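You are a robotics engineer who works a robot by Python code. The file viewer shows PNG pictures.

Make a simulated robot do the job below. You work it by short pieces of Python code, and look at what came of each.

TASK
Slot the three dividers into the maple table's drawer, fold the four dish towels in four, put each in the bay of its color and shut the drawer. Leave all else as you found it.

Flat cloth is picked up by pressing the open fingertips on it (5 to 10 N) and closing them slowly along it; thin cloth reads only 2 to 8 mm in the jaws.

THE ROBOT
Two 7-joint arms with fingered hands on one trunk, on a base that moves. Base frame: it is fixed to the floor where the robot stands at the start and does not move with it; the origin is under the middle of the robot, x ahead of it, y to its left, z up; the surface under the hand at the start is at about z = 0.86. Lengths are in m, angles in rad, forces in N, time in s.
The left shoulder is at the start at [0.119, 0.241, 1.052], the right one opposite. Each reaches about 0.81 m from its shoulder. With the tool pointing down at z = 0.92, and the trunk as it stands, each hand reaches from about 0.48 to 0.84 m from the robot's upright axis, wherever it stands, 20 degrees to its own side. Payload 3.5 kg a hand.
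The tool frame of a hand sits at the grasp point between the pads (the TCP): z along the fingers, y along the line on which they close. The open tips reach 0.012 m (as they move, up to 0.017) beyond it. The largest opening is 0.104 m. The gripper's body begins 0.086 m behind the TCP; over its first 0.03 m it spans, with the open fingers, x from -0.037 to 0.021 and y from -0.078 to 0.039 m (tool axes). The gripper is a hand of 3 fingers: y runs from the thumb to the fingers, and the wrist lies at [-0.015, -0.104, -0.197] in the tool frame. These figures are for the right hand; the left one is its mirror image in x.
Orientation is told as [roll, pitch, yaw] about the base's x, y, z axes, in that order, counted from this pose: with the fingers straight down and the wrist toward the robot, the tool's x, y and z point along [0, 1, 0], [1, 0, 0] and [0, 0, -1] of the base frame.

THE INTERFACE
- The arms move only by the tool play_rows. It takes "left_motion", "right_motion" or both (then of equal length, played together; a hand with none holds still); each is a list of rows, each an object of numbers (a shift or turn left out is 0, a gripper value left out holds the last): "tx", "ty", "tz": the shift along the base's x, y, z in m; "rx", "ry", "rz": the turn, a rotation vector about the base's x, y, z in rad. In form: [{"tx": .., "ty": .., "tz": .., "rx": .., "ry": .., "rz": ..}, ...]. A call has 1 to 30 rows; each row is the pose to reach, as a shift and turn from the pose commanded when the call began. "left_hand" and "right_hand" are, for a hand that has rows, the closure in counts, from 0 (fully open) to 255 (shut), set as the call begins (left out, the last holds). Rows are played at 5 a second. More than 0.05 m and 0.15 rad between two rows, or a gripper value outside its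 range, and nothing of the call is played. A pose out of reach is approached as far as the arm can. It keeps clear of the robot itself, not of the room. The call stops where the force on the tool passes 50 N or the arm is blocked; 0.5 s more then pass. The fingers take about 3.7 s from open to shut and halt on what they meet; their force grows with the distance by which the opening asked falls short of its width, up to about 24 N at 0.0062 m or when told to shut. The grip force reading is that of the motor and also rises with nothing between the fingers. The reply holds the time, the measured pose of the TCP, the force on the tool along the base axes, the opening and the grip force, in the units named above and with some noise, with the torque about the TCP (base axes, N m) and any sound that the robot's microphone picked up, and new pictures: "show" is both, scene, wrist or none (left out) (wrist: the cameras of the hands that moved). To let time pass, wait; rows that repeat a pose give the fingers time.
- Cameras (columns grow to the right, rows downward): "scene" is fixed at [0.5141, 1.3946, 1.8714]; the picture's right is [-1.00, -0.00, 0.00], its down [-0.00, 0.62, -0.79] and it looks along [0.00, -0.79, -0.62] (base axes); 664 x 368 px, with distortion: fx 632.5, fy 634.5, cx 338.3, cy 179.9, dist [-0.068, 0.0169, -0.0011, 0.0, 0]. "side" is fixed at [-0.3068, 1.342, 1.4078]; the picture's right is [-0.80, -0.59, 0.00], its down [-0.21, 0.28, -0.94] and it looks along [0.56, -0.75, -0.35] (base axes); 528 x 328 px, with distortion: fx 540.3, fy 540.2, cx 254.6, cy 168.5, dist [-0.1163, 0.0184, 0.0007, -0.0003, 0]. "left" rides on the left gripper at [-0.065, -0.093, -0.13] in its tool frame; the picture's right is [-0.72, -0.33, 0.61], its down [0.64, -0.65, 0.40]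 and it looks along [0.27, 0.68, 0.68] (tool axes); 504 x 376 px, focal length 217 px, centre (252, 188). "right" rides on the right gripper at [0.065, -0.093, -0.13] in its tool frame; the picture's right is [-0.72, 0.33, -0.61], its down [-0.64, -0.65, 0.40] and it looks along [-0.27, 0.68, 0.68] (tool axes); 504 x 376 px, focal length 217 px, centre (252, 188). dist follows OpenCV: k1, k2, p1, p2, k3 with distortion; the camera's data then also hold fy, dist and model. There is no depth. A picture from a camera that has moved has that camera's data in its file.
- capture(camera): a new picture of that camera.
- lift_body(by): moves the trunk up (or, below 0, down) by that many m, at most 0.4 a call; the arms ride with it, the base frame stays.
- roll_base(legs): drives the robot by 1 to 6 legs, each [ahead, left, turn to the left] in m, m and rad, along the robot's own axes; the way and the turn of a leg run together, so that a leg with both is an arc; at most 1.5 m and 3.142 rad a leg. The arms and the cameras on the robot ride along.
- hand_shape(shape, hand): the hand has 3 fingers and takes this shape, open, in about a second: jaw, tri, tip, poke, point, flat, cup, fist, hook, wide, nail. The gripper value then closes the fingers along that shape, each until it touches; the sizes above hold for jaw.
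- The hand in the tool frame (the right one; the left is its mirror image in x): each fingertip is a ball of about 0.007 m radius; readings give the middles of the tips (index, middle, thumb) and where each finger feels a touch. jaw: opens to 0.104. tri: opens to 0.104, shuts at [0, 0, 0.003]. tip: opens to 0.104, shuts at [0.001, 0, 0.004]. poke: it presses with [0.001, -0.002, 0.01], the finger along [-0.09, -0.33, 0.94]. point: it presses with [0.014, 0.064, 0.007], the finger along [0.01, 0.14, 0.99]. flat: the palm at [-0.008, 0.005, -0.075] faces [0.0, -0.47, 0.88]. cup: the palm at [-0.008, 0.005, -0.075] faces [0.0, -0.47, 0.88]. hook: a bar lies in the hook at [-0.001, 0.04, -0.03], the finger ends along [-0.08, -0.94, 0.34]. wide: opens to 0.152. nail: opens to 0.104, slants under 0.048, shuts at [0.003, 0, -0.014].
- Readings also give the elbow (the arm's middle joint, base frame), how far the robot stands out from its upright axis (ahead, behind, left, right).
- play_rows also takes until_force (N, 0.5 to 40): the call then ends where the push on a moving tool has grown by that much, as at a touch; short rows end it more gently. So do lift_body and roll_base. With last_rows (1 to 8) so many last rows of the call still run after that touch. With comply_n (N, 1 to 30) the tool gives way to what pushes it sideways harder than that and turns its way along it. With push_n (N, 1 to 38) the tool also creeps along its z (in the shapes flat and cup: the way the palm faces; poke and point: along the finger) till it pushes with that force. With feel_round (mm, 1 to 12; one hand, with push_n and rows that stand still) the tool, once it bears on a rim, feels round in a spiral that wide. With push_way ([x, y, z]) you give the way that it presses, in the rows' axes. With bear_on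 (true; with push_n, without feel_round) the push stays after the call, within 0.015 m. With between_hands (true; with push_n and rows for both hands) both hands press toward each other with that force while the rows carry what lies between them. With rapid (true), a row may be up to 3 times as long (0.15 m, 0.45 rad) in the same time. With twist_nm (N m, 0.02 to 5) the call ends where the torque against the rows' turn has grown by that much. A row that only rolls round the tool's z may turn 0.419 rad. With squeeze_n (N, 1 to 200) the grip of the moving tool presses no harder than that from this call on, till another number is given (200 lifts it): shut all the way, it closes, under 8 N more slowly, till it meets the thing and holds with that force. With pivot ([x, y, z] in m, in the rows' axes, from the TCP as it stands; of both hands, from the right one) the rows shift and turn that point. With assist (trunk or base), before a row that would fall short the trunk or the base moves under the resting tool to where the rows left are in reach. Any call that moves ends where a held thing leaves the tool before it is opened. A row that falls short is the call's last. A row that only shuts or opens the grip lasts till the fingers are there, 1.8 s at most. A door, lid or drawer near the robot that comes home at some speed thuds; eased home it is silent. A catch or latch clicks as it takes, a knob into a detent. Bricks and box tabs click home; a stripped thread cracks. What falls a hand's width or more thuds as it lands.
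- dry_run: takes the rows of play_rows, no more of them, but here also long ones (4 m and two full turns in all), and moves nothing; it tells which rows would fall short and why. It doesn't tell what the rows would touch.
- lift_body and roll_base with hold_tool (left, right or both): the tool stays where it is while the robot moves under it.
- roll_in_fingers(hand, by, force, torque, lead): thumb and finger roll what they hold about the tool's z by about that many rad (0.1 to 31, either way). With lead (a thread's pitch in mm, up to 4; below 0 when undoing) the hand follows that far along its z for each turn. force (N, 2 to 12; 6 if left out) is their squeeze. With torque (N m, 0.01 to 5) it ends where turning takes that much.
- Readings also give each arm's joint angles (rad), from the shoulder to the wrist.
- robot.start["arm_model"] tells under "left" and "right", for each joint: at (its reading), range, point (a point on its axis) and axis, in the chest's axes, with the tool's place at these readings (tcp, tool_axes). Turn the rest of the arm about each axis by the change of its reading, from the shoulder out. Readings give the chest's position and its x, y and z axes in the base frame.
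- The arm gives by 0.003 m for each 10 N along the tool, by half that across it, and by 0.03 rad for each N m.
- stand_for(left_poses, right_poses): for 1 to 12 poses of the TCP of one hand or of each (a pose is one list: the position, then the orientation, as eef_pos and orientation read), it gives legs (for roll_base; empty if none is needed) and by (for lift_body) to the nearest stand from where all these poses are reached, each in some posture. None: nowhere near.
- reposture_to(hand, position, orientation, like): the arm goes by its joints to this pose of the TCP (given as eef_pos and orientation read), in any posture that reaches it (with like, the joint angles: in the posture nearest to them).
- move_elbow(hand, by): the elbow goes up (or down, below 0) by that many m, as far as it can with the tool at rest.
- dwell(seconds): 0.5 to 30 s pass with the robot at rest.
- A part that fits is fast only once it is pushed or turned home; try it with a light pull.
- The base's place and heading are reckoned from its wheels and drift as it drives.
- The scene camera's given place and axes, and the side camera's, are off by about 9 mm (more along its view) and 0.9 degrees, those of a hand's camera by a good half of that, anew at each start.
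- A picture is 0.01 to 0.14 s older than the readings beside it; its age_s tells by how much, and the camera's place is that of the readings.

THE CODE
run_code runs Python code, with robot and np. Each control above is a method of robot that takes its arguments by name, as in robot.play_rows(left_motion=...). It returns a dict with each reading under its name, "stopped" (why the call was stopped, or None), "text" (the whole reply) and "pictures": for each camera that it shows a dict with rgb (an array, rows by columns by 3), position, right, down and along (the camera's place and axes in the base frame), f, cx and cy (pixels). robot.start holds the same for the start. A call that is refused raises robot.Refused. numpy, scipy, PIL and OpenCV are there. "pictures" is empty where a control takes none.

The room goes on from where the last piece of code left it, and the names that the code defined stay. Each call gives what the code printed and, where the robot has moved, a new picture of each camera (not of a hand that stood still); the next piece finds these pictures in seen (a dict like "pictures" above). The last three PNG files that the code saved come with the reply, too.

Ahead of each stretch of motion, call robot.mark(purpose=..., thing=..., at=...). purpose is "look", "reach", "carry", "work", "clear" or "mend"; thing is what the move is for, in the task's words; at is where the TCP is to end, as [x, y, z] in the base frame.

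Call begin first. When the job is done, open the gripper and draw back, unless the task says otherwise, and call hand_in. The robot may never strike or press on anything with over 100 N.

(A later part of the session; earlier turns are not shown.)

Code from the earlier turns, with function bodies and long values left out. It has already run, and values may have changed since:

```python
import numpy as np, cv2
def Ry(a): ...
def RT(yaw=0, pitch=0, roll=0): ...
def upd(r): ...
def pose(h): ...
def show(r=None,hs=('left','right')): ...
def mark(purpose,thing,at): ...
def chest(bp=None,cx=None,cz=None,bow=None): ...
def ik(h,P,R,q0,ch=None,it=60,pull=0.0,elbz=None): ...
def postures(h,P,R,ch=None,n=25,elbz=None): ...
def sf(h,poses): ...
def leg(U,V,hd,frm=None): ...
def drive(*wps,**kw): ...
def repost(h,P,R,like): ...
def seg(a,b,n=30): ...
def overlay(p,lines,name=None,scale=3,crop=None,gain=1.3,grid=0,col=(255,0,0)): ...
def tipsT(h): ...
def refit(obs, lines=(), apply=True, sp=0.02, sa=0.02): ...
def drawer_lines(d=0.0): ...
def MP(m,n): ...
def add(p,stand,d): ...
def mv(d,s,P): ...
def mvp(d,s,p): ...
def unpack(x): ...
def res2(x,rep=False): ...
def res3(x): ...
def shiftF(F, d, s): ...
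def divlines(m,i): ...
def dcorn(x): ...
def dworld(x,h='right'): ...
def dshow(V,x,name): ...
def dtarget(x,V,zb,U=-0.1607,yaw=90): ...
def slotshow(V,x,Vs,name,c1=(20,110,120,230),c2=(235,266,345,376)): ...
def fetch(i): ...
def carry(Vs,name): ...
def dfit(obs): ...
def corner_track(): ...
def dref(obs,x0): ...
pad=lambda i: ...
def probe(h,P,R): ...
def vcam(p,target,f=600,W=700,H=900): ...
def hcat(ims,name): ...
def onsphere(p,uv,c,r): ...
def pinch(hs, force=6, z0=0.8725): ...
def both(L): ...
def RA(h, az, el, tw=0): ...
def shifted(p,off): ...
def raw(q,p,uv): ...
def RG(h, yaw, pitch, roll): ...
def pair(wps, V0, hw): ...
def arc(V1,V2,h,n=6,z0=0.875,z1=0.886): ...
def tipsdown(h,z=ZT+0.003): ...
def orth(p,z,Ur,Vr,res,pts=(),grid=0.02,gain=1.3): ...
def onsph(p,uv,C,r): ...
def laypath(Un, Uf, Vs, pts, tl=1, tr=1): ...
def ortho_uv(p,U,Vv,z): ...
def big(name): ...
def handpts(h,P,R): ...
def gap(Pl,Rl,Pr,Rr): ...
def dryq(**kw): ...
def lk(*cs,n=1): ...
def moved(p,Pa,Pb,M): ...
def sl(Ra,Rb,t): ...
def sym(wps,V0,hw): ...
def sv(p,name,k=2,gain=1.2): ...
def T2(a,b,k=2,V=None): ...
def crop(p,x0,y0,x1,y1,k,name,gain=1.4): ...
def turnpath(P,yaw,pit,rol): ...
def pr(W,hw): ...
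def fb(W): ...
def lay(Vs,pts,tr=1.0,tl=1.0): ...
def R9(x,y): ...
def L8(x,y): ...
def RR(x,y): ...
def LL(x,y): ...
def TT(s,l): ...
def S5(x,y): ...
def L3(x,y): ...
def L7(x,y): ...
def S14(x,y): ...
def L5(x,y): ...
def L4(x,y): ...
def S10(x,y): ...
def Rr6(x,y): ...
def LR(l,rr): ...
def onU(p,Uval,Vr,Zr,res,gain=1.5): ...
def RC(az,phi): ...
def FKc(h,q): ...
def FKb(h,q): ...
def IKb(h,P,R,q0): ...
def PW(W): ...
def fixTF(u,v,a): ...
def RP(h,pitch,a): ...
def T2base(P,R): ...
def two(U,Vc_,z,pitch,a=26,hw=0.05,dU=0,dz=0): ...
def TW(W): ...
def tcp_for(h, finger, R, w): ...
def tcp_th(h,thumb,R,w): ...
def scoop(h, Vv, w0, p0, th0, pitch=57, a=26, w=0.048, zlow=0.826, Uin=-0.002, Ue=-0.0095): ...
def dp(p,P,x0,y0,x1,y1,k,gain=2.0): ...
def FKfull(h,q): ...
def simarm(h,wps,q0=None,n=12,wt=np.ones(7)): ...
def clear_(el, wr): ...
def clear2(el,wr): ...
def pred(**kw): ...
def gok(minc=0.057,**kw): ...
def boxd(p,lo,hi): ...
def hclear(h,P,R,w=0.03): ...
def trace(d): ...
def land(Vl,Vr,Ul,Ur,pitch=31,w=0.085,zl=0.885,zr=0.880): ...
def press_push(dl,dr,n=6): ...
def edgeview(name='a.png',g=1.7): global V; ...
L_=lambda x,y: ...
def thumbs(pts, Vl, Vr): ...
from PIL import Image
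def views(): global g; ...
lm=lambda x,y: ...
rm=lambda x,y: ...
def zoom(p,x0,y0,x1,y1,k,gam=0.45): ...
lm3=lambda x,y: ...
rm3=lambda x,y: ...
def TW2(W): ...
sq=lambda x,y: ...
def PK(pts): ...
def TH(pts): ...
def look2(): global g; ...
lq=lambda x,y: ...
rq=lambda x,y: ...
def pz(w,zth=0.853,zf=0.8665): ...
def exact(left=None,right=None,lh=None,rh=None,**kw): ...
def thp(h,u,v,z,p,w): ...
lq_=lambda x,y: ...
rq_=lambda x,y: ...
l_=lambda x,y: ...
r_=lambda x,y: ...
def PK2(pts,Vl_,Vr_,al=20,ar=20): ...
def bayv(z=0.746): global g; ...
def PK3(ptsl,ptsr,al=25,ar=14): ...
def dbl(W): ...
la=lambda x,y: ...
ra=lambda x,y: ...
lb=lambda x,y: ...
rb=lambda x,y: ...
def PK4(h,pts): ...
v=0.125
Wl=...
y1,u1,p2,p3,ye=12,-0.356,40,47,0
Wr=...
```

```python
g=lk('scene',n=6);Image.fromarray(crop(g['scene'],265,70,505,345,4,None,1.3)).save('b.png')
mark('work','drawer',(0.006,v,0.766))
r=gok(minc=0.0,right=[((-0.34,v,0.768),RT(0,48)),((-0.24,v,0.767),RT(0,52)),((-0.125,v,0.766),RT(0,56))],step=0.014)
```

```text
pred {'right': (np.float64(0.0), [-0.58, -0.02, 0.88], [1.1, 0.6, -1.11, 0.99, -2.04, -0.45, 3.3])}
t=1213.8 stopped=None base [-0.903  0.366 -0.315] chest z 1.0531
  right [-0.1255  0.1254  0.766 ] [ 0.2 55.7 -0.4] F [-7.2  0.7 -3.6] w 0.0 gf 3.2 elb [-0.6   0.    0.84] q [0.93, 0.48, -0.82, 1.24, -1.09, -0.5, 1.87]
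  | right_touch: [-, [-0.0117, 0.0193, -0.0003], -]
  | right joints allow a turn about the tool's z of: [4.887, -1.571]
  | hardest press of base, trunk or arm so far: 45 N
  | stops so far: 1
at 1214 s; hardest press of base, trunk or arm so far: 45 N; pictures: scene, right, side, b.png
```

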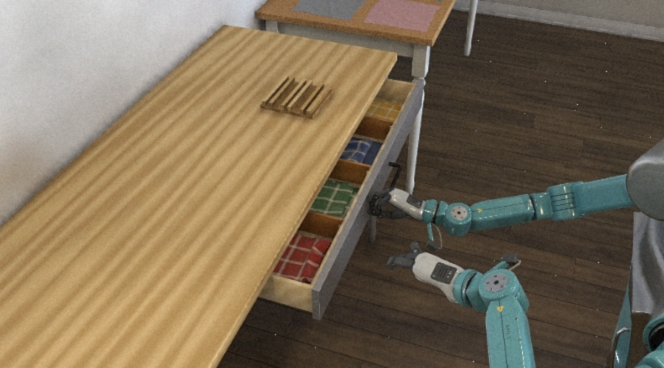

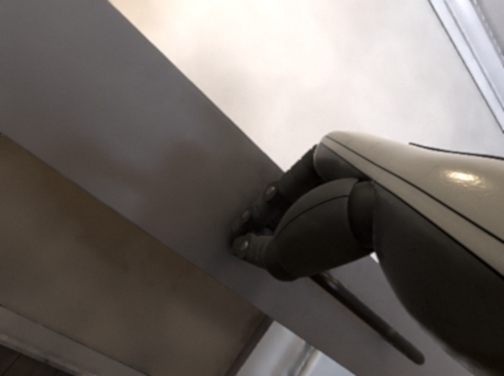

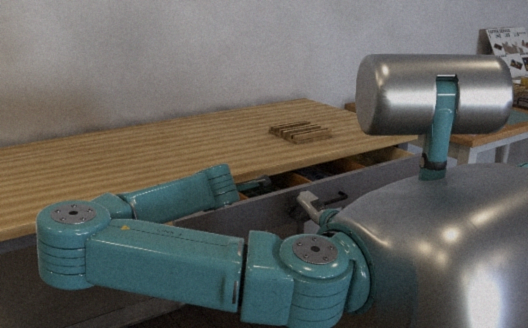

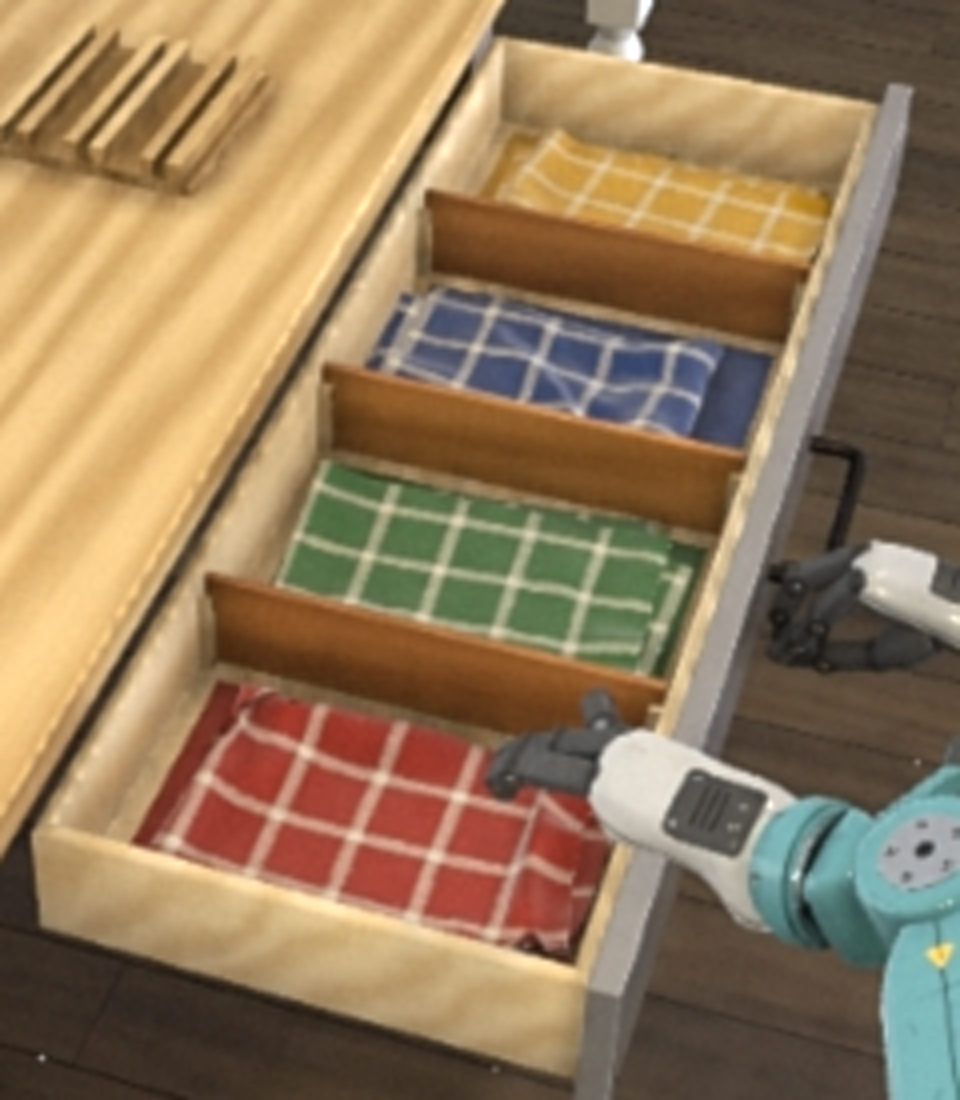

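```python
r=robot.roll_base(legs=[[0.085,0,0]]);upd(r);show()
print(dryq(right=[((0.012,pose('right')[0][1],0.766),pose('right')[1])]))
```

```text
t=1220.1 stopped=None base [-0.82   0.366 -0.315] chest z 1.0531
  left [-0.2476  0.4697  0.9454] [ -1.   22.3 -25.4] F [-0.9  1.5  0.7] w 0.0441 gf 0.1 elb [-0.5   0.83  1.08] q [2.03, 0.95, -1.7, 2.28, 0.6, -0.97, 1.77]
  right [-0.0426  0.1247  0.7661] [ 0.2 55.8 -0.4] F [-3.9  0.6 -4. ] w 0.0 gf 2.7 elb [-0.52  0.    0.84] q [0.93, 0.48, -0.82, 1.23, -1.09, -0.5, 1.87]
  | right_touch: [-, [-0.0122, 0.0195, 0.0004], -]
  | hardest press of base, trunk or arm so far: 45 N
  | stops so far: 1
every row is in reach
at 1221 s; hardest press of base, trunk or arm so far: 45 N; pictures: scene, right, left, side
```

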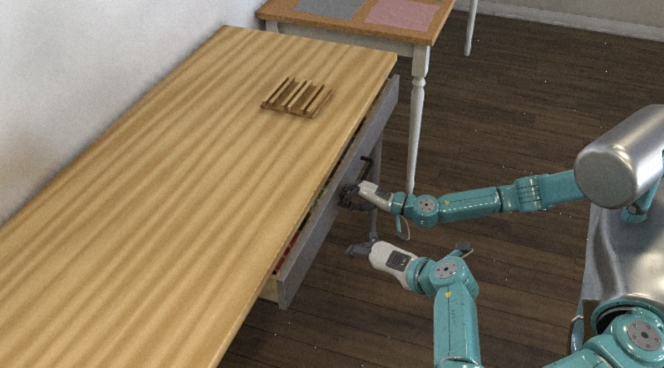

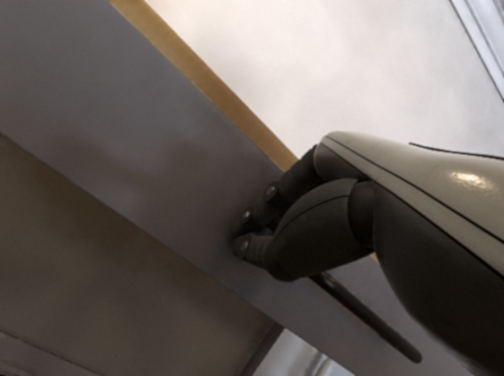

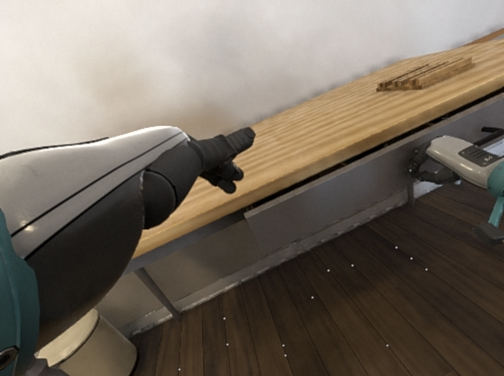

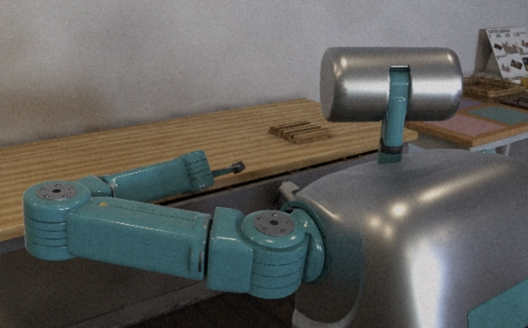

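```python
P,R=pose('right')
us=list(np.arange(-0.038,-0.005,0.0045))+list(np.arange(-0.003,0.0171,0.002))
W=[(np.array([u,P[1],0.766-0.002*min(1,i/6)]),RT(0,56+1.5*min(1,i/6))) for i,u in enumerate(us)]
print(len(W))
r=exact(right=W,until_force=9)
print([l for l in r['text'].split('\n') if 'sound' in l or 'hear' in l or 'stop' in l or 'touch' in l])
print(np.round(tipsT('right'),4))
g=lk('left','right','scene','side',n=3)
hcat([crop(g['left'],150,60,504,330,3,None,1.8),crop(g['scene'],230,50,430,330,3,None,1.6)],'a.png')
```

```text
19
t=1227.2 stopped=stopped in row 18 (right hand): the force on the tool changed by as much as was asked; the commanded pose now lies on the row's line, as far along as the tool got base [-0.819  0.366 -0.315] chest z 1.0531
  left [-0.2477  0.4698  0.9455] [ -1.   22.3 -25.4] F [-1.   0.9  1. ] w 0.0414 gf 0.0 elb [-0.5   0.83  1.08] q [2.03, 0.95, -1.7, 2.28, 0.6, -0.97, 1.77]
  right [0.0086 0.1249 0.765 ] [-0.6 57.6  0.3] F [-6.9  0.3 -3.1] w 0.0 gf 3.3 elb [-0.47  0.05  0.86] q [1.11, 0.34, -0.88, 0.83, -1.49, -0.44, 2.32]
  | right_touch: [[0.0026, 0.0004, 0.0073], [-0.0124, 0.0198, -0.0003], -]
  | right joints allow a turn about the tool's z of: [1.745, -0.873]
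  | hardest press of base, trunk or arm so far: 45 N
  | stops so far: 1
  | stopped in row 18 (right hand): the force on the tool changed by as much as was asked; the commanded pose now lies on the row's line, as far along as the tool got
['right_touch: [[0.0026, 0.0004, 0.0073], [-0.0124, 0.0198, -0.0003], -]', 'stops so far: 1', "stopped in row 18 (right hand): the force on the tool changed by as much as was asked; the commanded pose now lies on the row's line, as far along as the tool got"]
[[0.0089 0.1329 0.7648]
 [0.0151 0.1156 0.7623]
 [0.0065 0.1231 0.7559]]
at 1233 s; hardest press of base, trunk or arm so far: 45 N; pictures: scene, right, side, a.png
```

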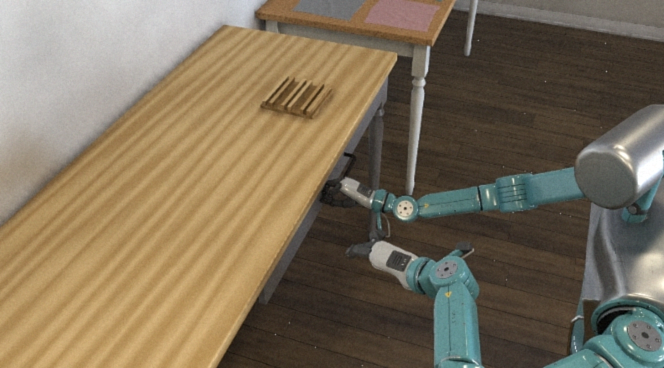

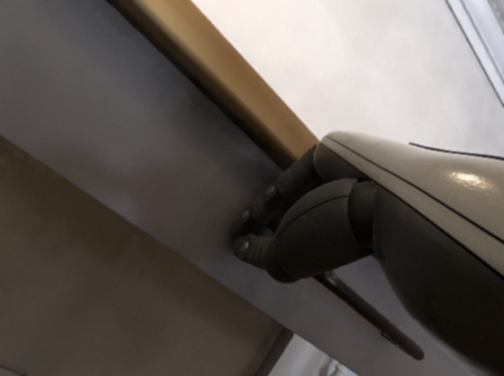

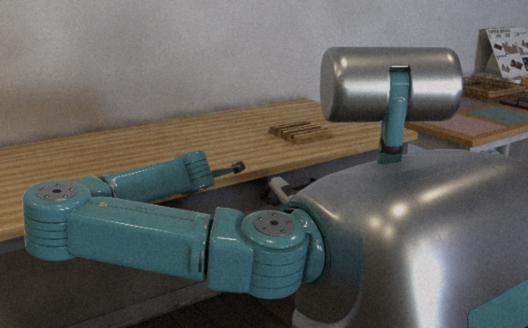

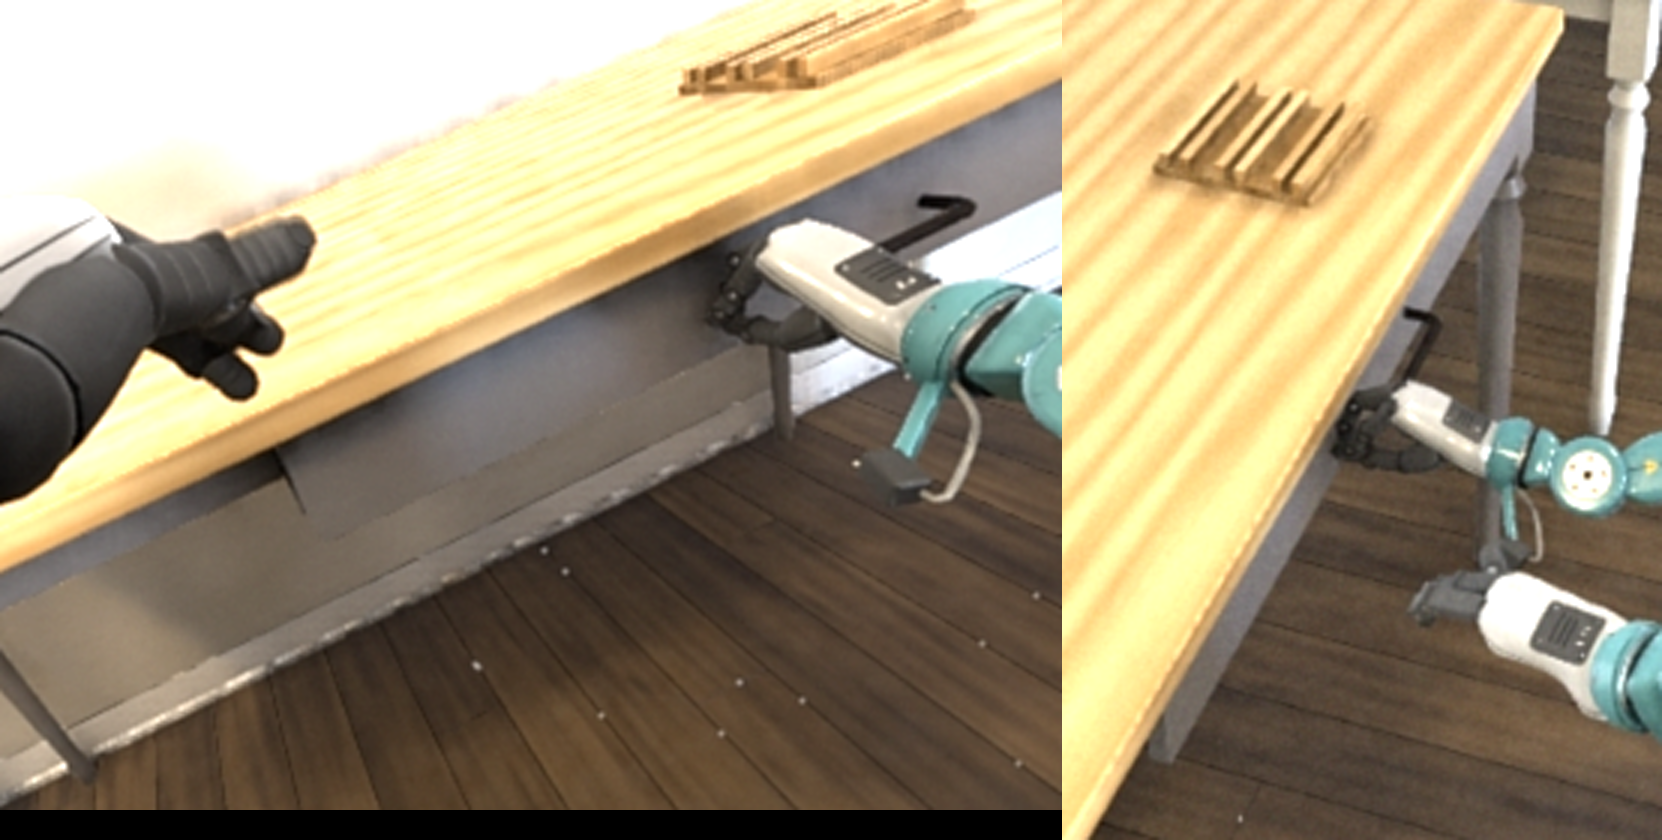

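```python
mark('clear','drawer',(-0.22,0.115,0.85))
r=gok(minc=0.0,right=[((-0.05,0.125,0.764),RT(0,57)),((-0.14,0.12,0.79),RT(2,52)),((-0.22,0.115,0.85),RT(4,42))],rh=0,n=16)
g=lk('scene','side','left','right',n=5)
s0=robot.start['pictures']
def cr(p,x0,y0,x1,y1,k,gain=1.5): return np.asarray(Image.fromarray(np.clip(np.asarray(p['rgb']).astype(float)*gain,0,255).astype(np.uint8)[y0:y1,x0:x1]).resize((int((x1-x0)*k),int((y1-y0)*k)),Image.LANCZOS))
hcat([cr(s0['scene'],230,50,430,330,4),cr(g['scene'],230,50,430,330,4)],'a.png')
Image.fromarray(np.vstack([np.hstack([cr(s0['scene'],0,0,664,368,1.45,1.1),cr(g['scene'],0,0,664,368,1.45,1.1)]),np.hstack([np.pad(cr(p,0,0,528,328,1.8,1.3),((0,0),(0,12),(0,0))) for p in (s0['side'],g['side'])])])).save('b.png')
```

```text
pred {'right': (np.float64(0.0), [-0.62, -0.16, 0.98], [1.03, 1.3, -1.15, 2.09, -0.6, -0.41, 2.14])}
t=1237.7 stopped=None base [-0.82   0.366 -0.315] chest z 1.0533
  right [-0.2195  0.1152  0.8487] [ 4.7 42.  -0.2] F [-1.9  1.  -2.9] w 0.0945 gf 0.1 elb [-0.61 -0.13  0.92] q [0.81, 1.09, -0.84, 2.25, -0.19, -0.93, 1.34]
  | right joints allow a turn about the tool's z of: [2.269, -0.873]
  | hardest press of base, trunk or arm so far: 45 N
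  | stops so far: 1
at 1247 s; hardest press of base, trunk or arm so far: 45 N; pictures: scene, right, side, a.png, b.png
```

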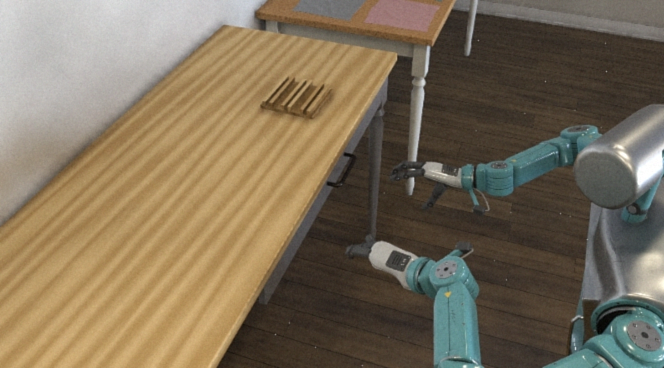

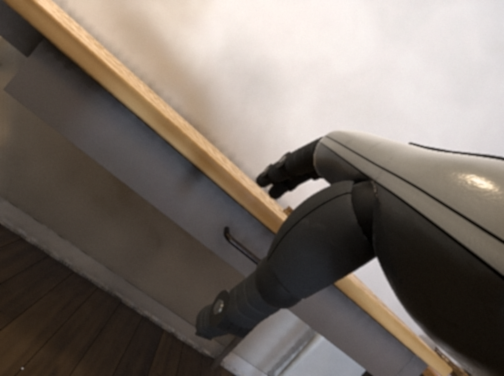

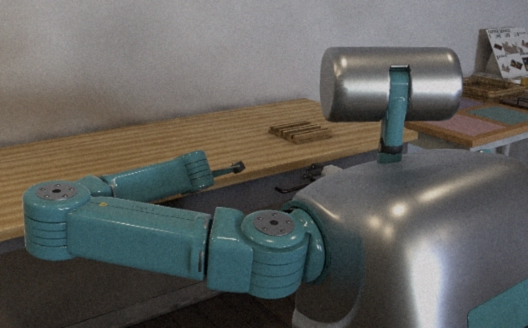

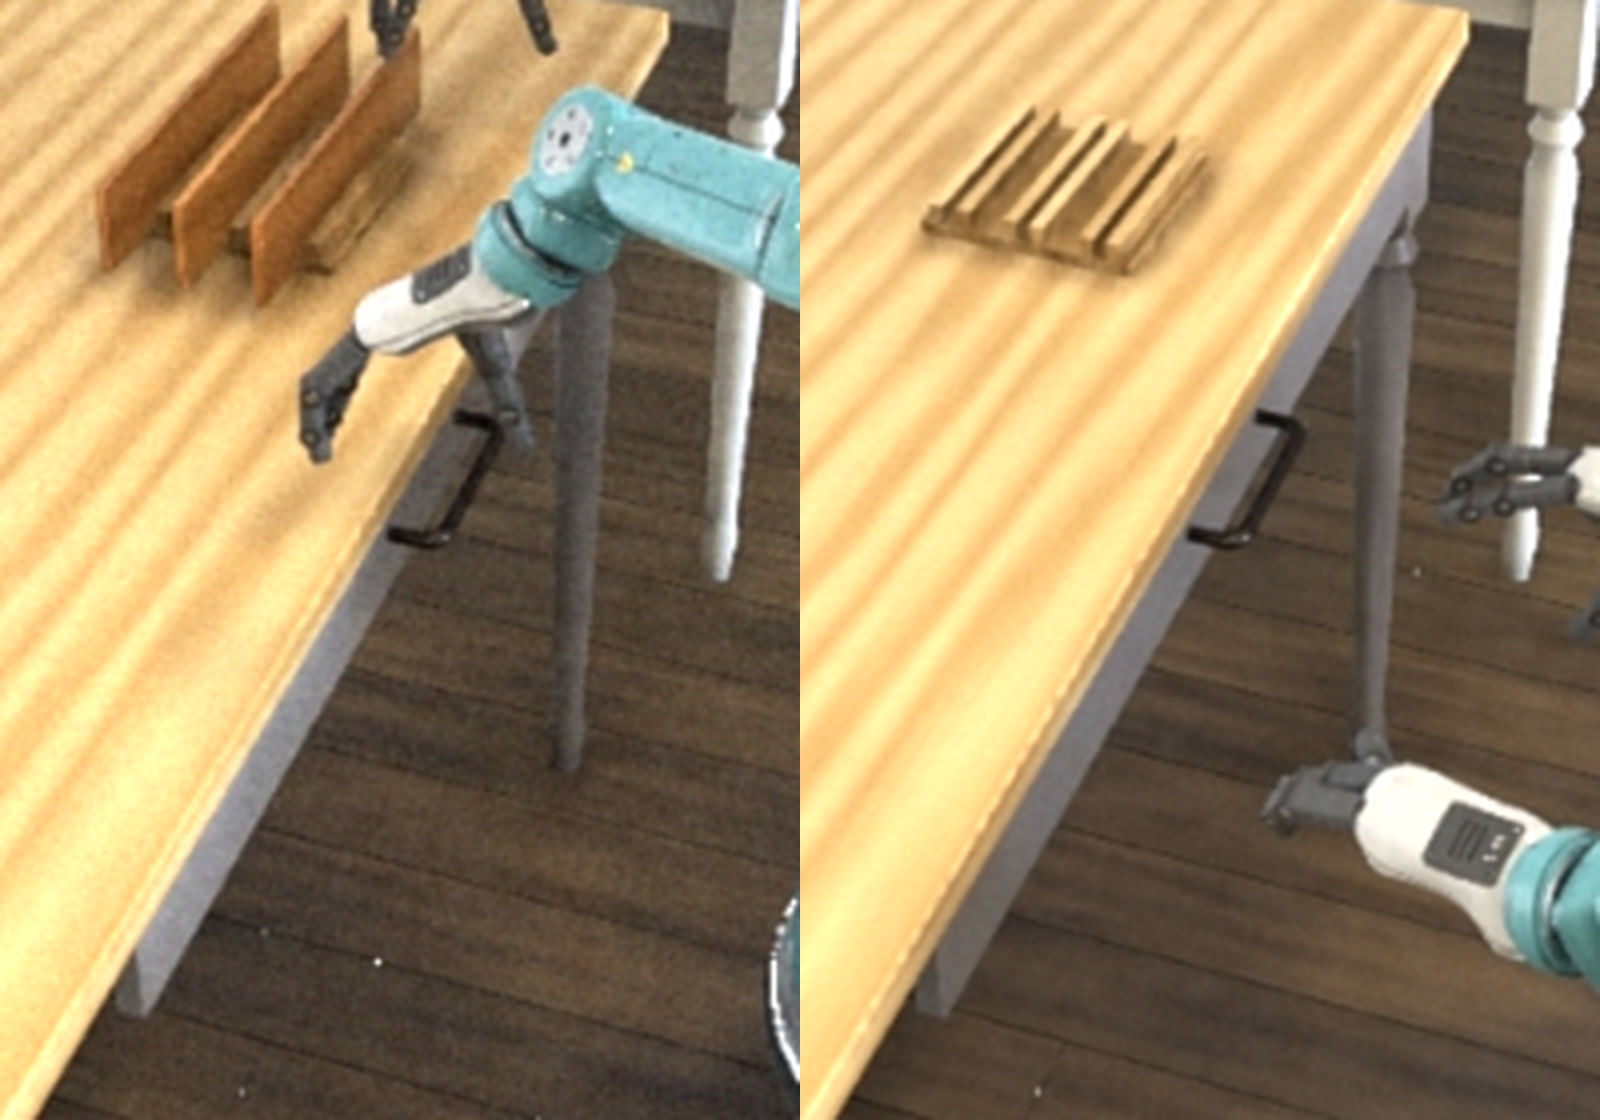

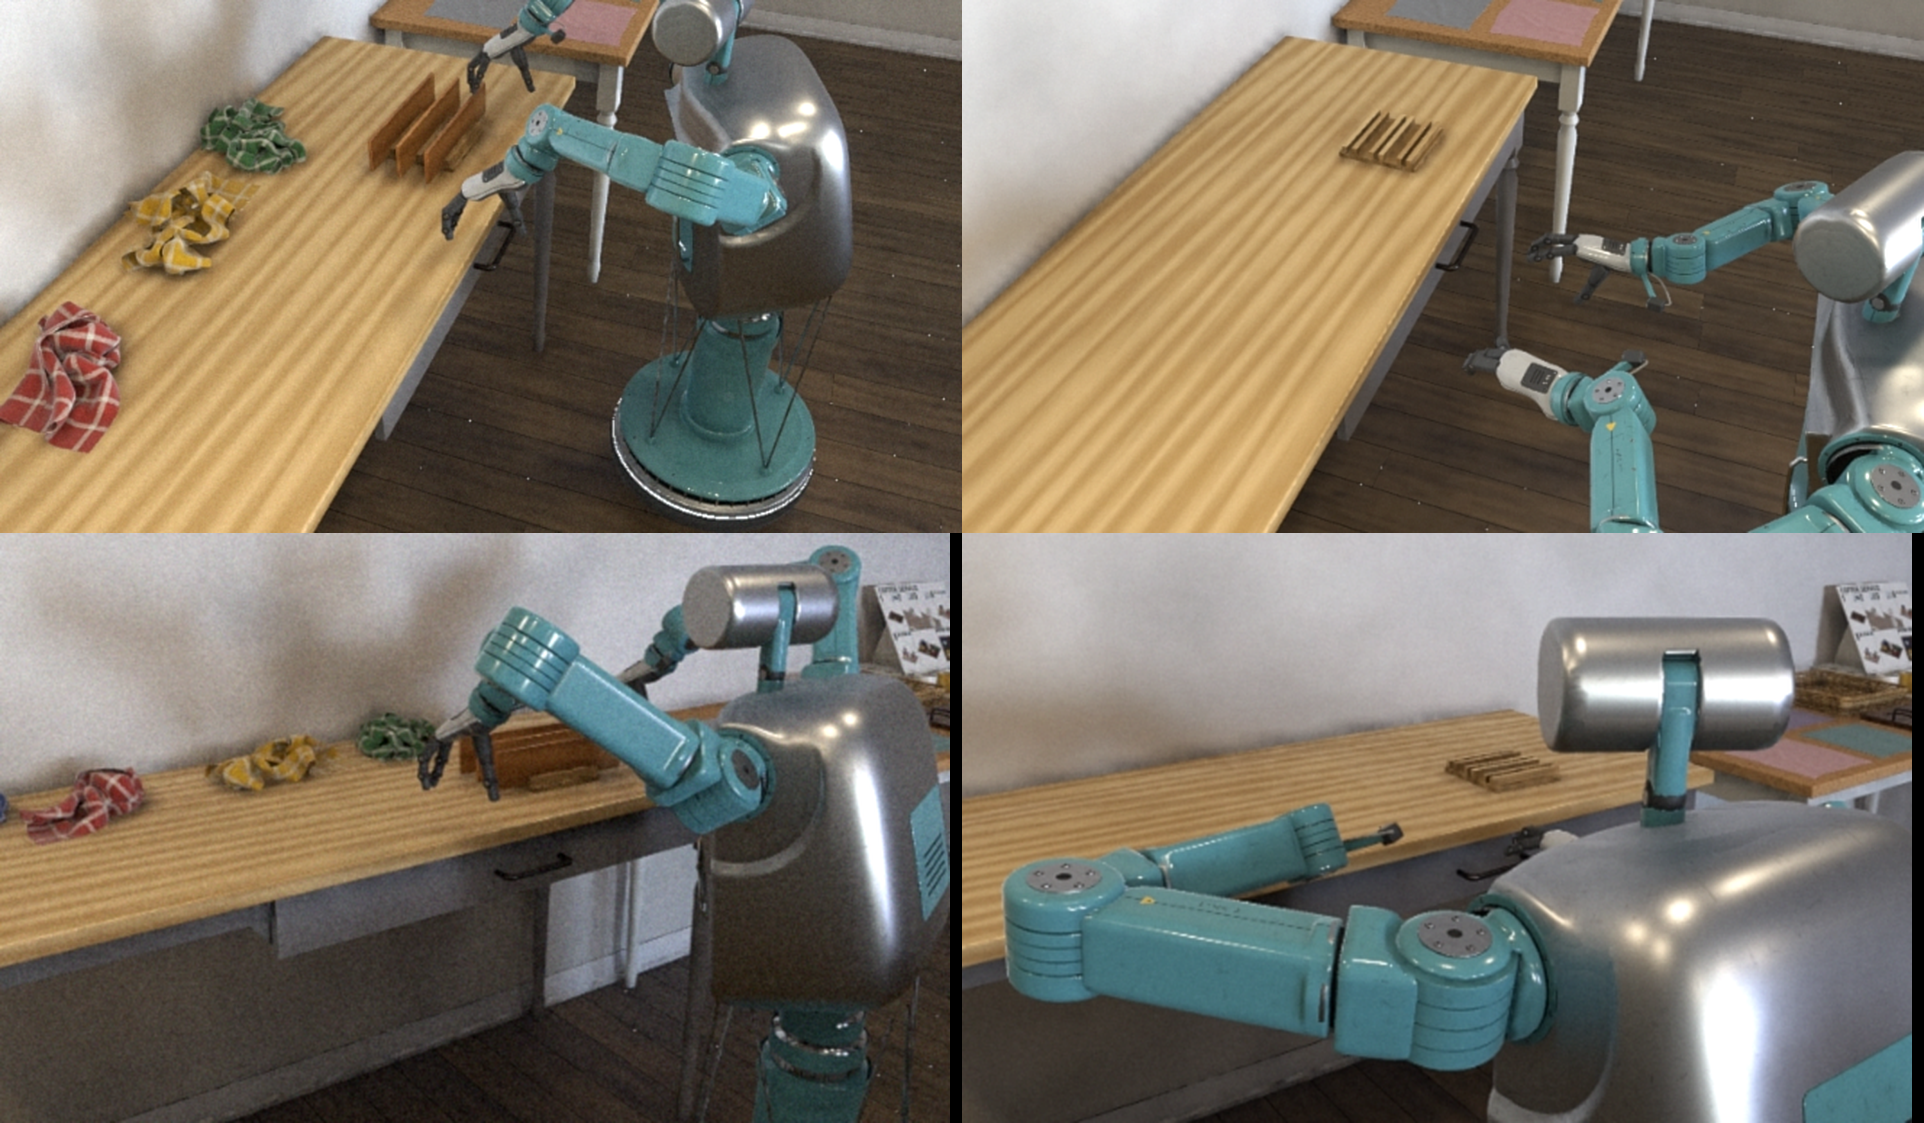

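```python
mark('mend','left hand',pose('left')[0])
r=robot.hand_shape(shape='flat',hand='left');upd(r);print(r['left_fingertips'],r['left_grip_width'])
r=robot.hand_shape(shape='jaw',hand='left');upd(r);print(r['left_fingertips'],r['left_grip_width'])
show()
```

```text
[[-0.0091, 0.0947, -0.0223], [0.0116, 0.1011, -0.015], [-0.0427, 0.0471, -0.0427]] 0.0
[[-0.0064, 0.0598, 0.0021], [0.0109, 0.0629, 0.0039], [-0.0066, -0.0532, 0.0039]] 0.0966
t=1249.6 stopped=None base [-0.82   0.366 -0.315] chest z 1.0533
  left [-0.2475  0.4696  0.9453] [ -1.   22.3 -25.4] F [-0.4  0.9  1.1] w 0.0966 gf 0.1 elb [-0.5   0.83  1.08] q [2.03, 0.95, -1.7, 2.28, 0.6, -0.96, 1.77]
  right [-0.2193  0.1151  0.8487] [ 4.7 42.  -0.2] F [-2.   1.  -3.2] w 0.0945 gf 0.0 elb [-0.61 -0.13  0.92] q [0.81, 1.09, -0.84, 2.25, -0.19, -0.93, 1.34]
  | hardest press of base, trunk or arm so far: 45 N
  | stops so far: 1
at 1250 s; hardest press of base, trunk or arm so far: 45 N; pictures: scene, left, side
```

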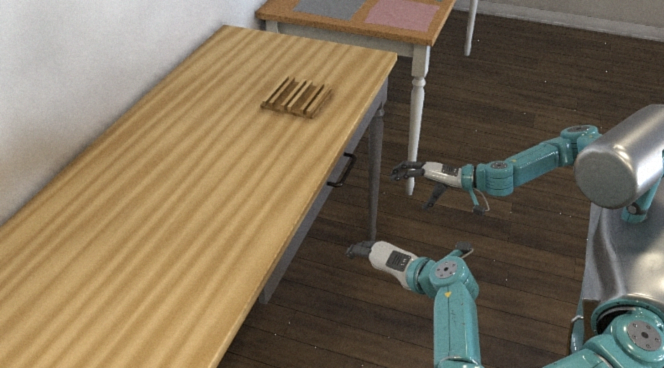

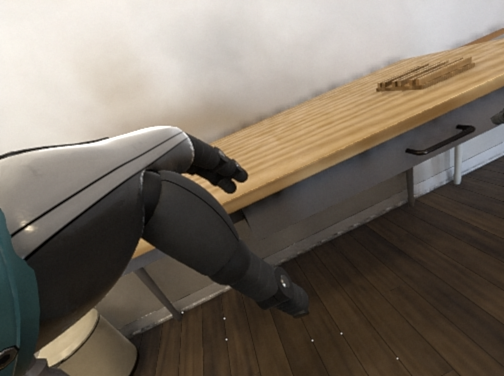

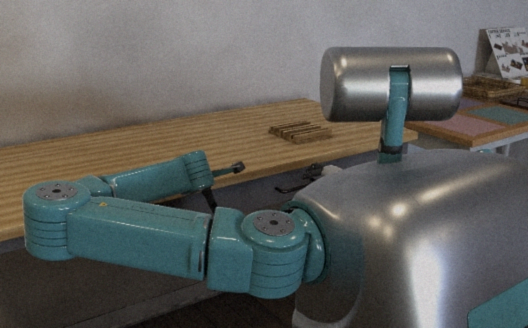

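Request:
hand_in()

```text
Handed in.
```

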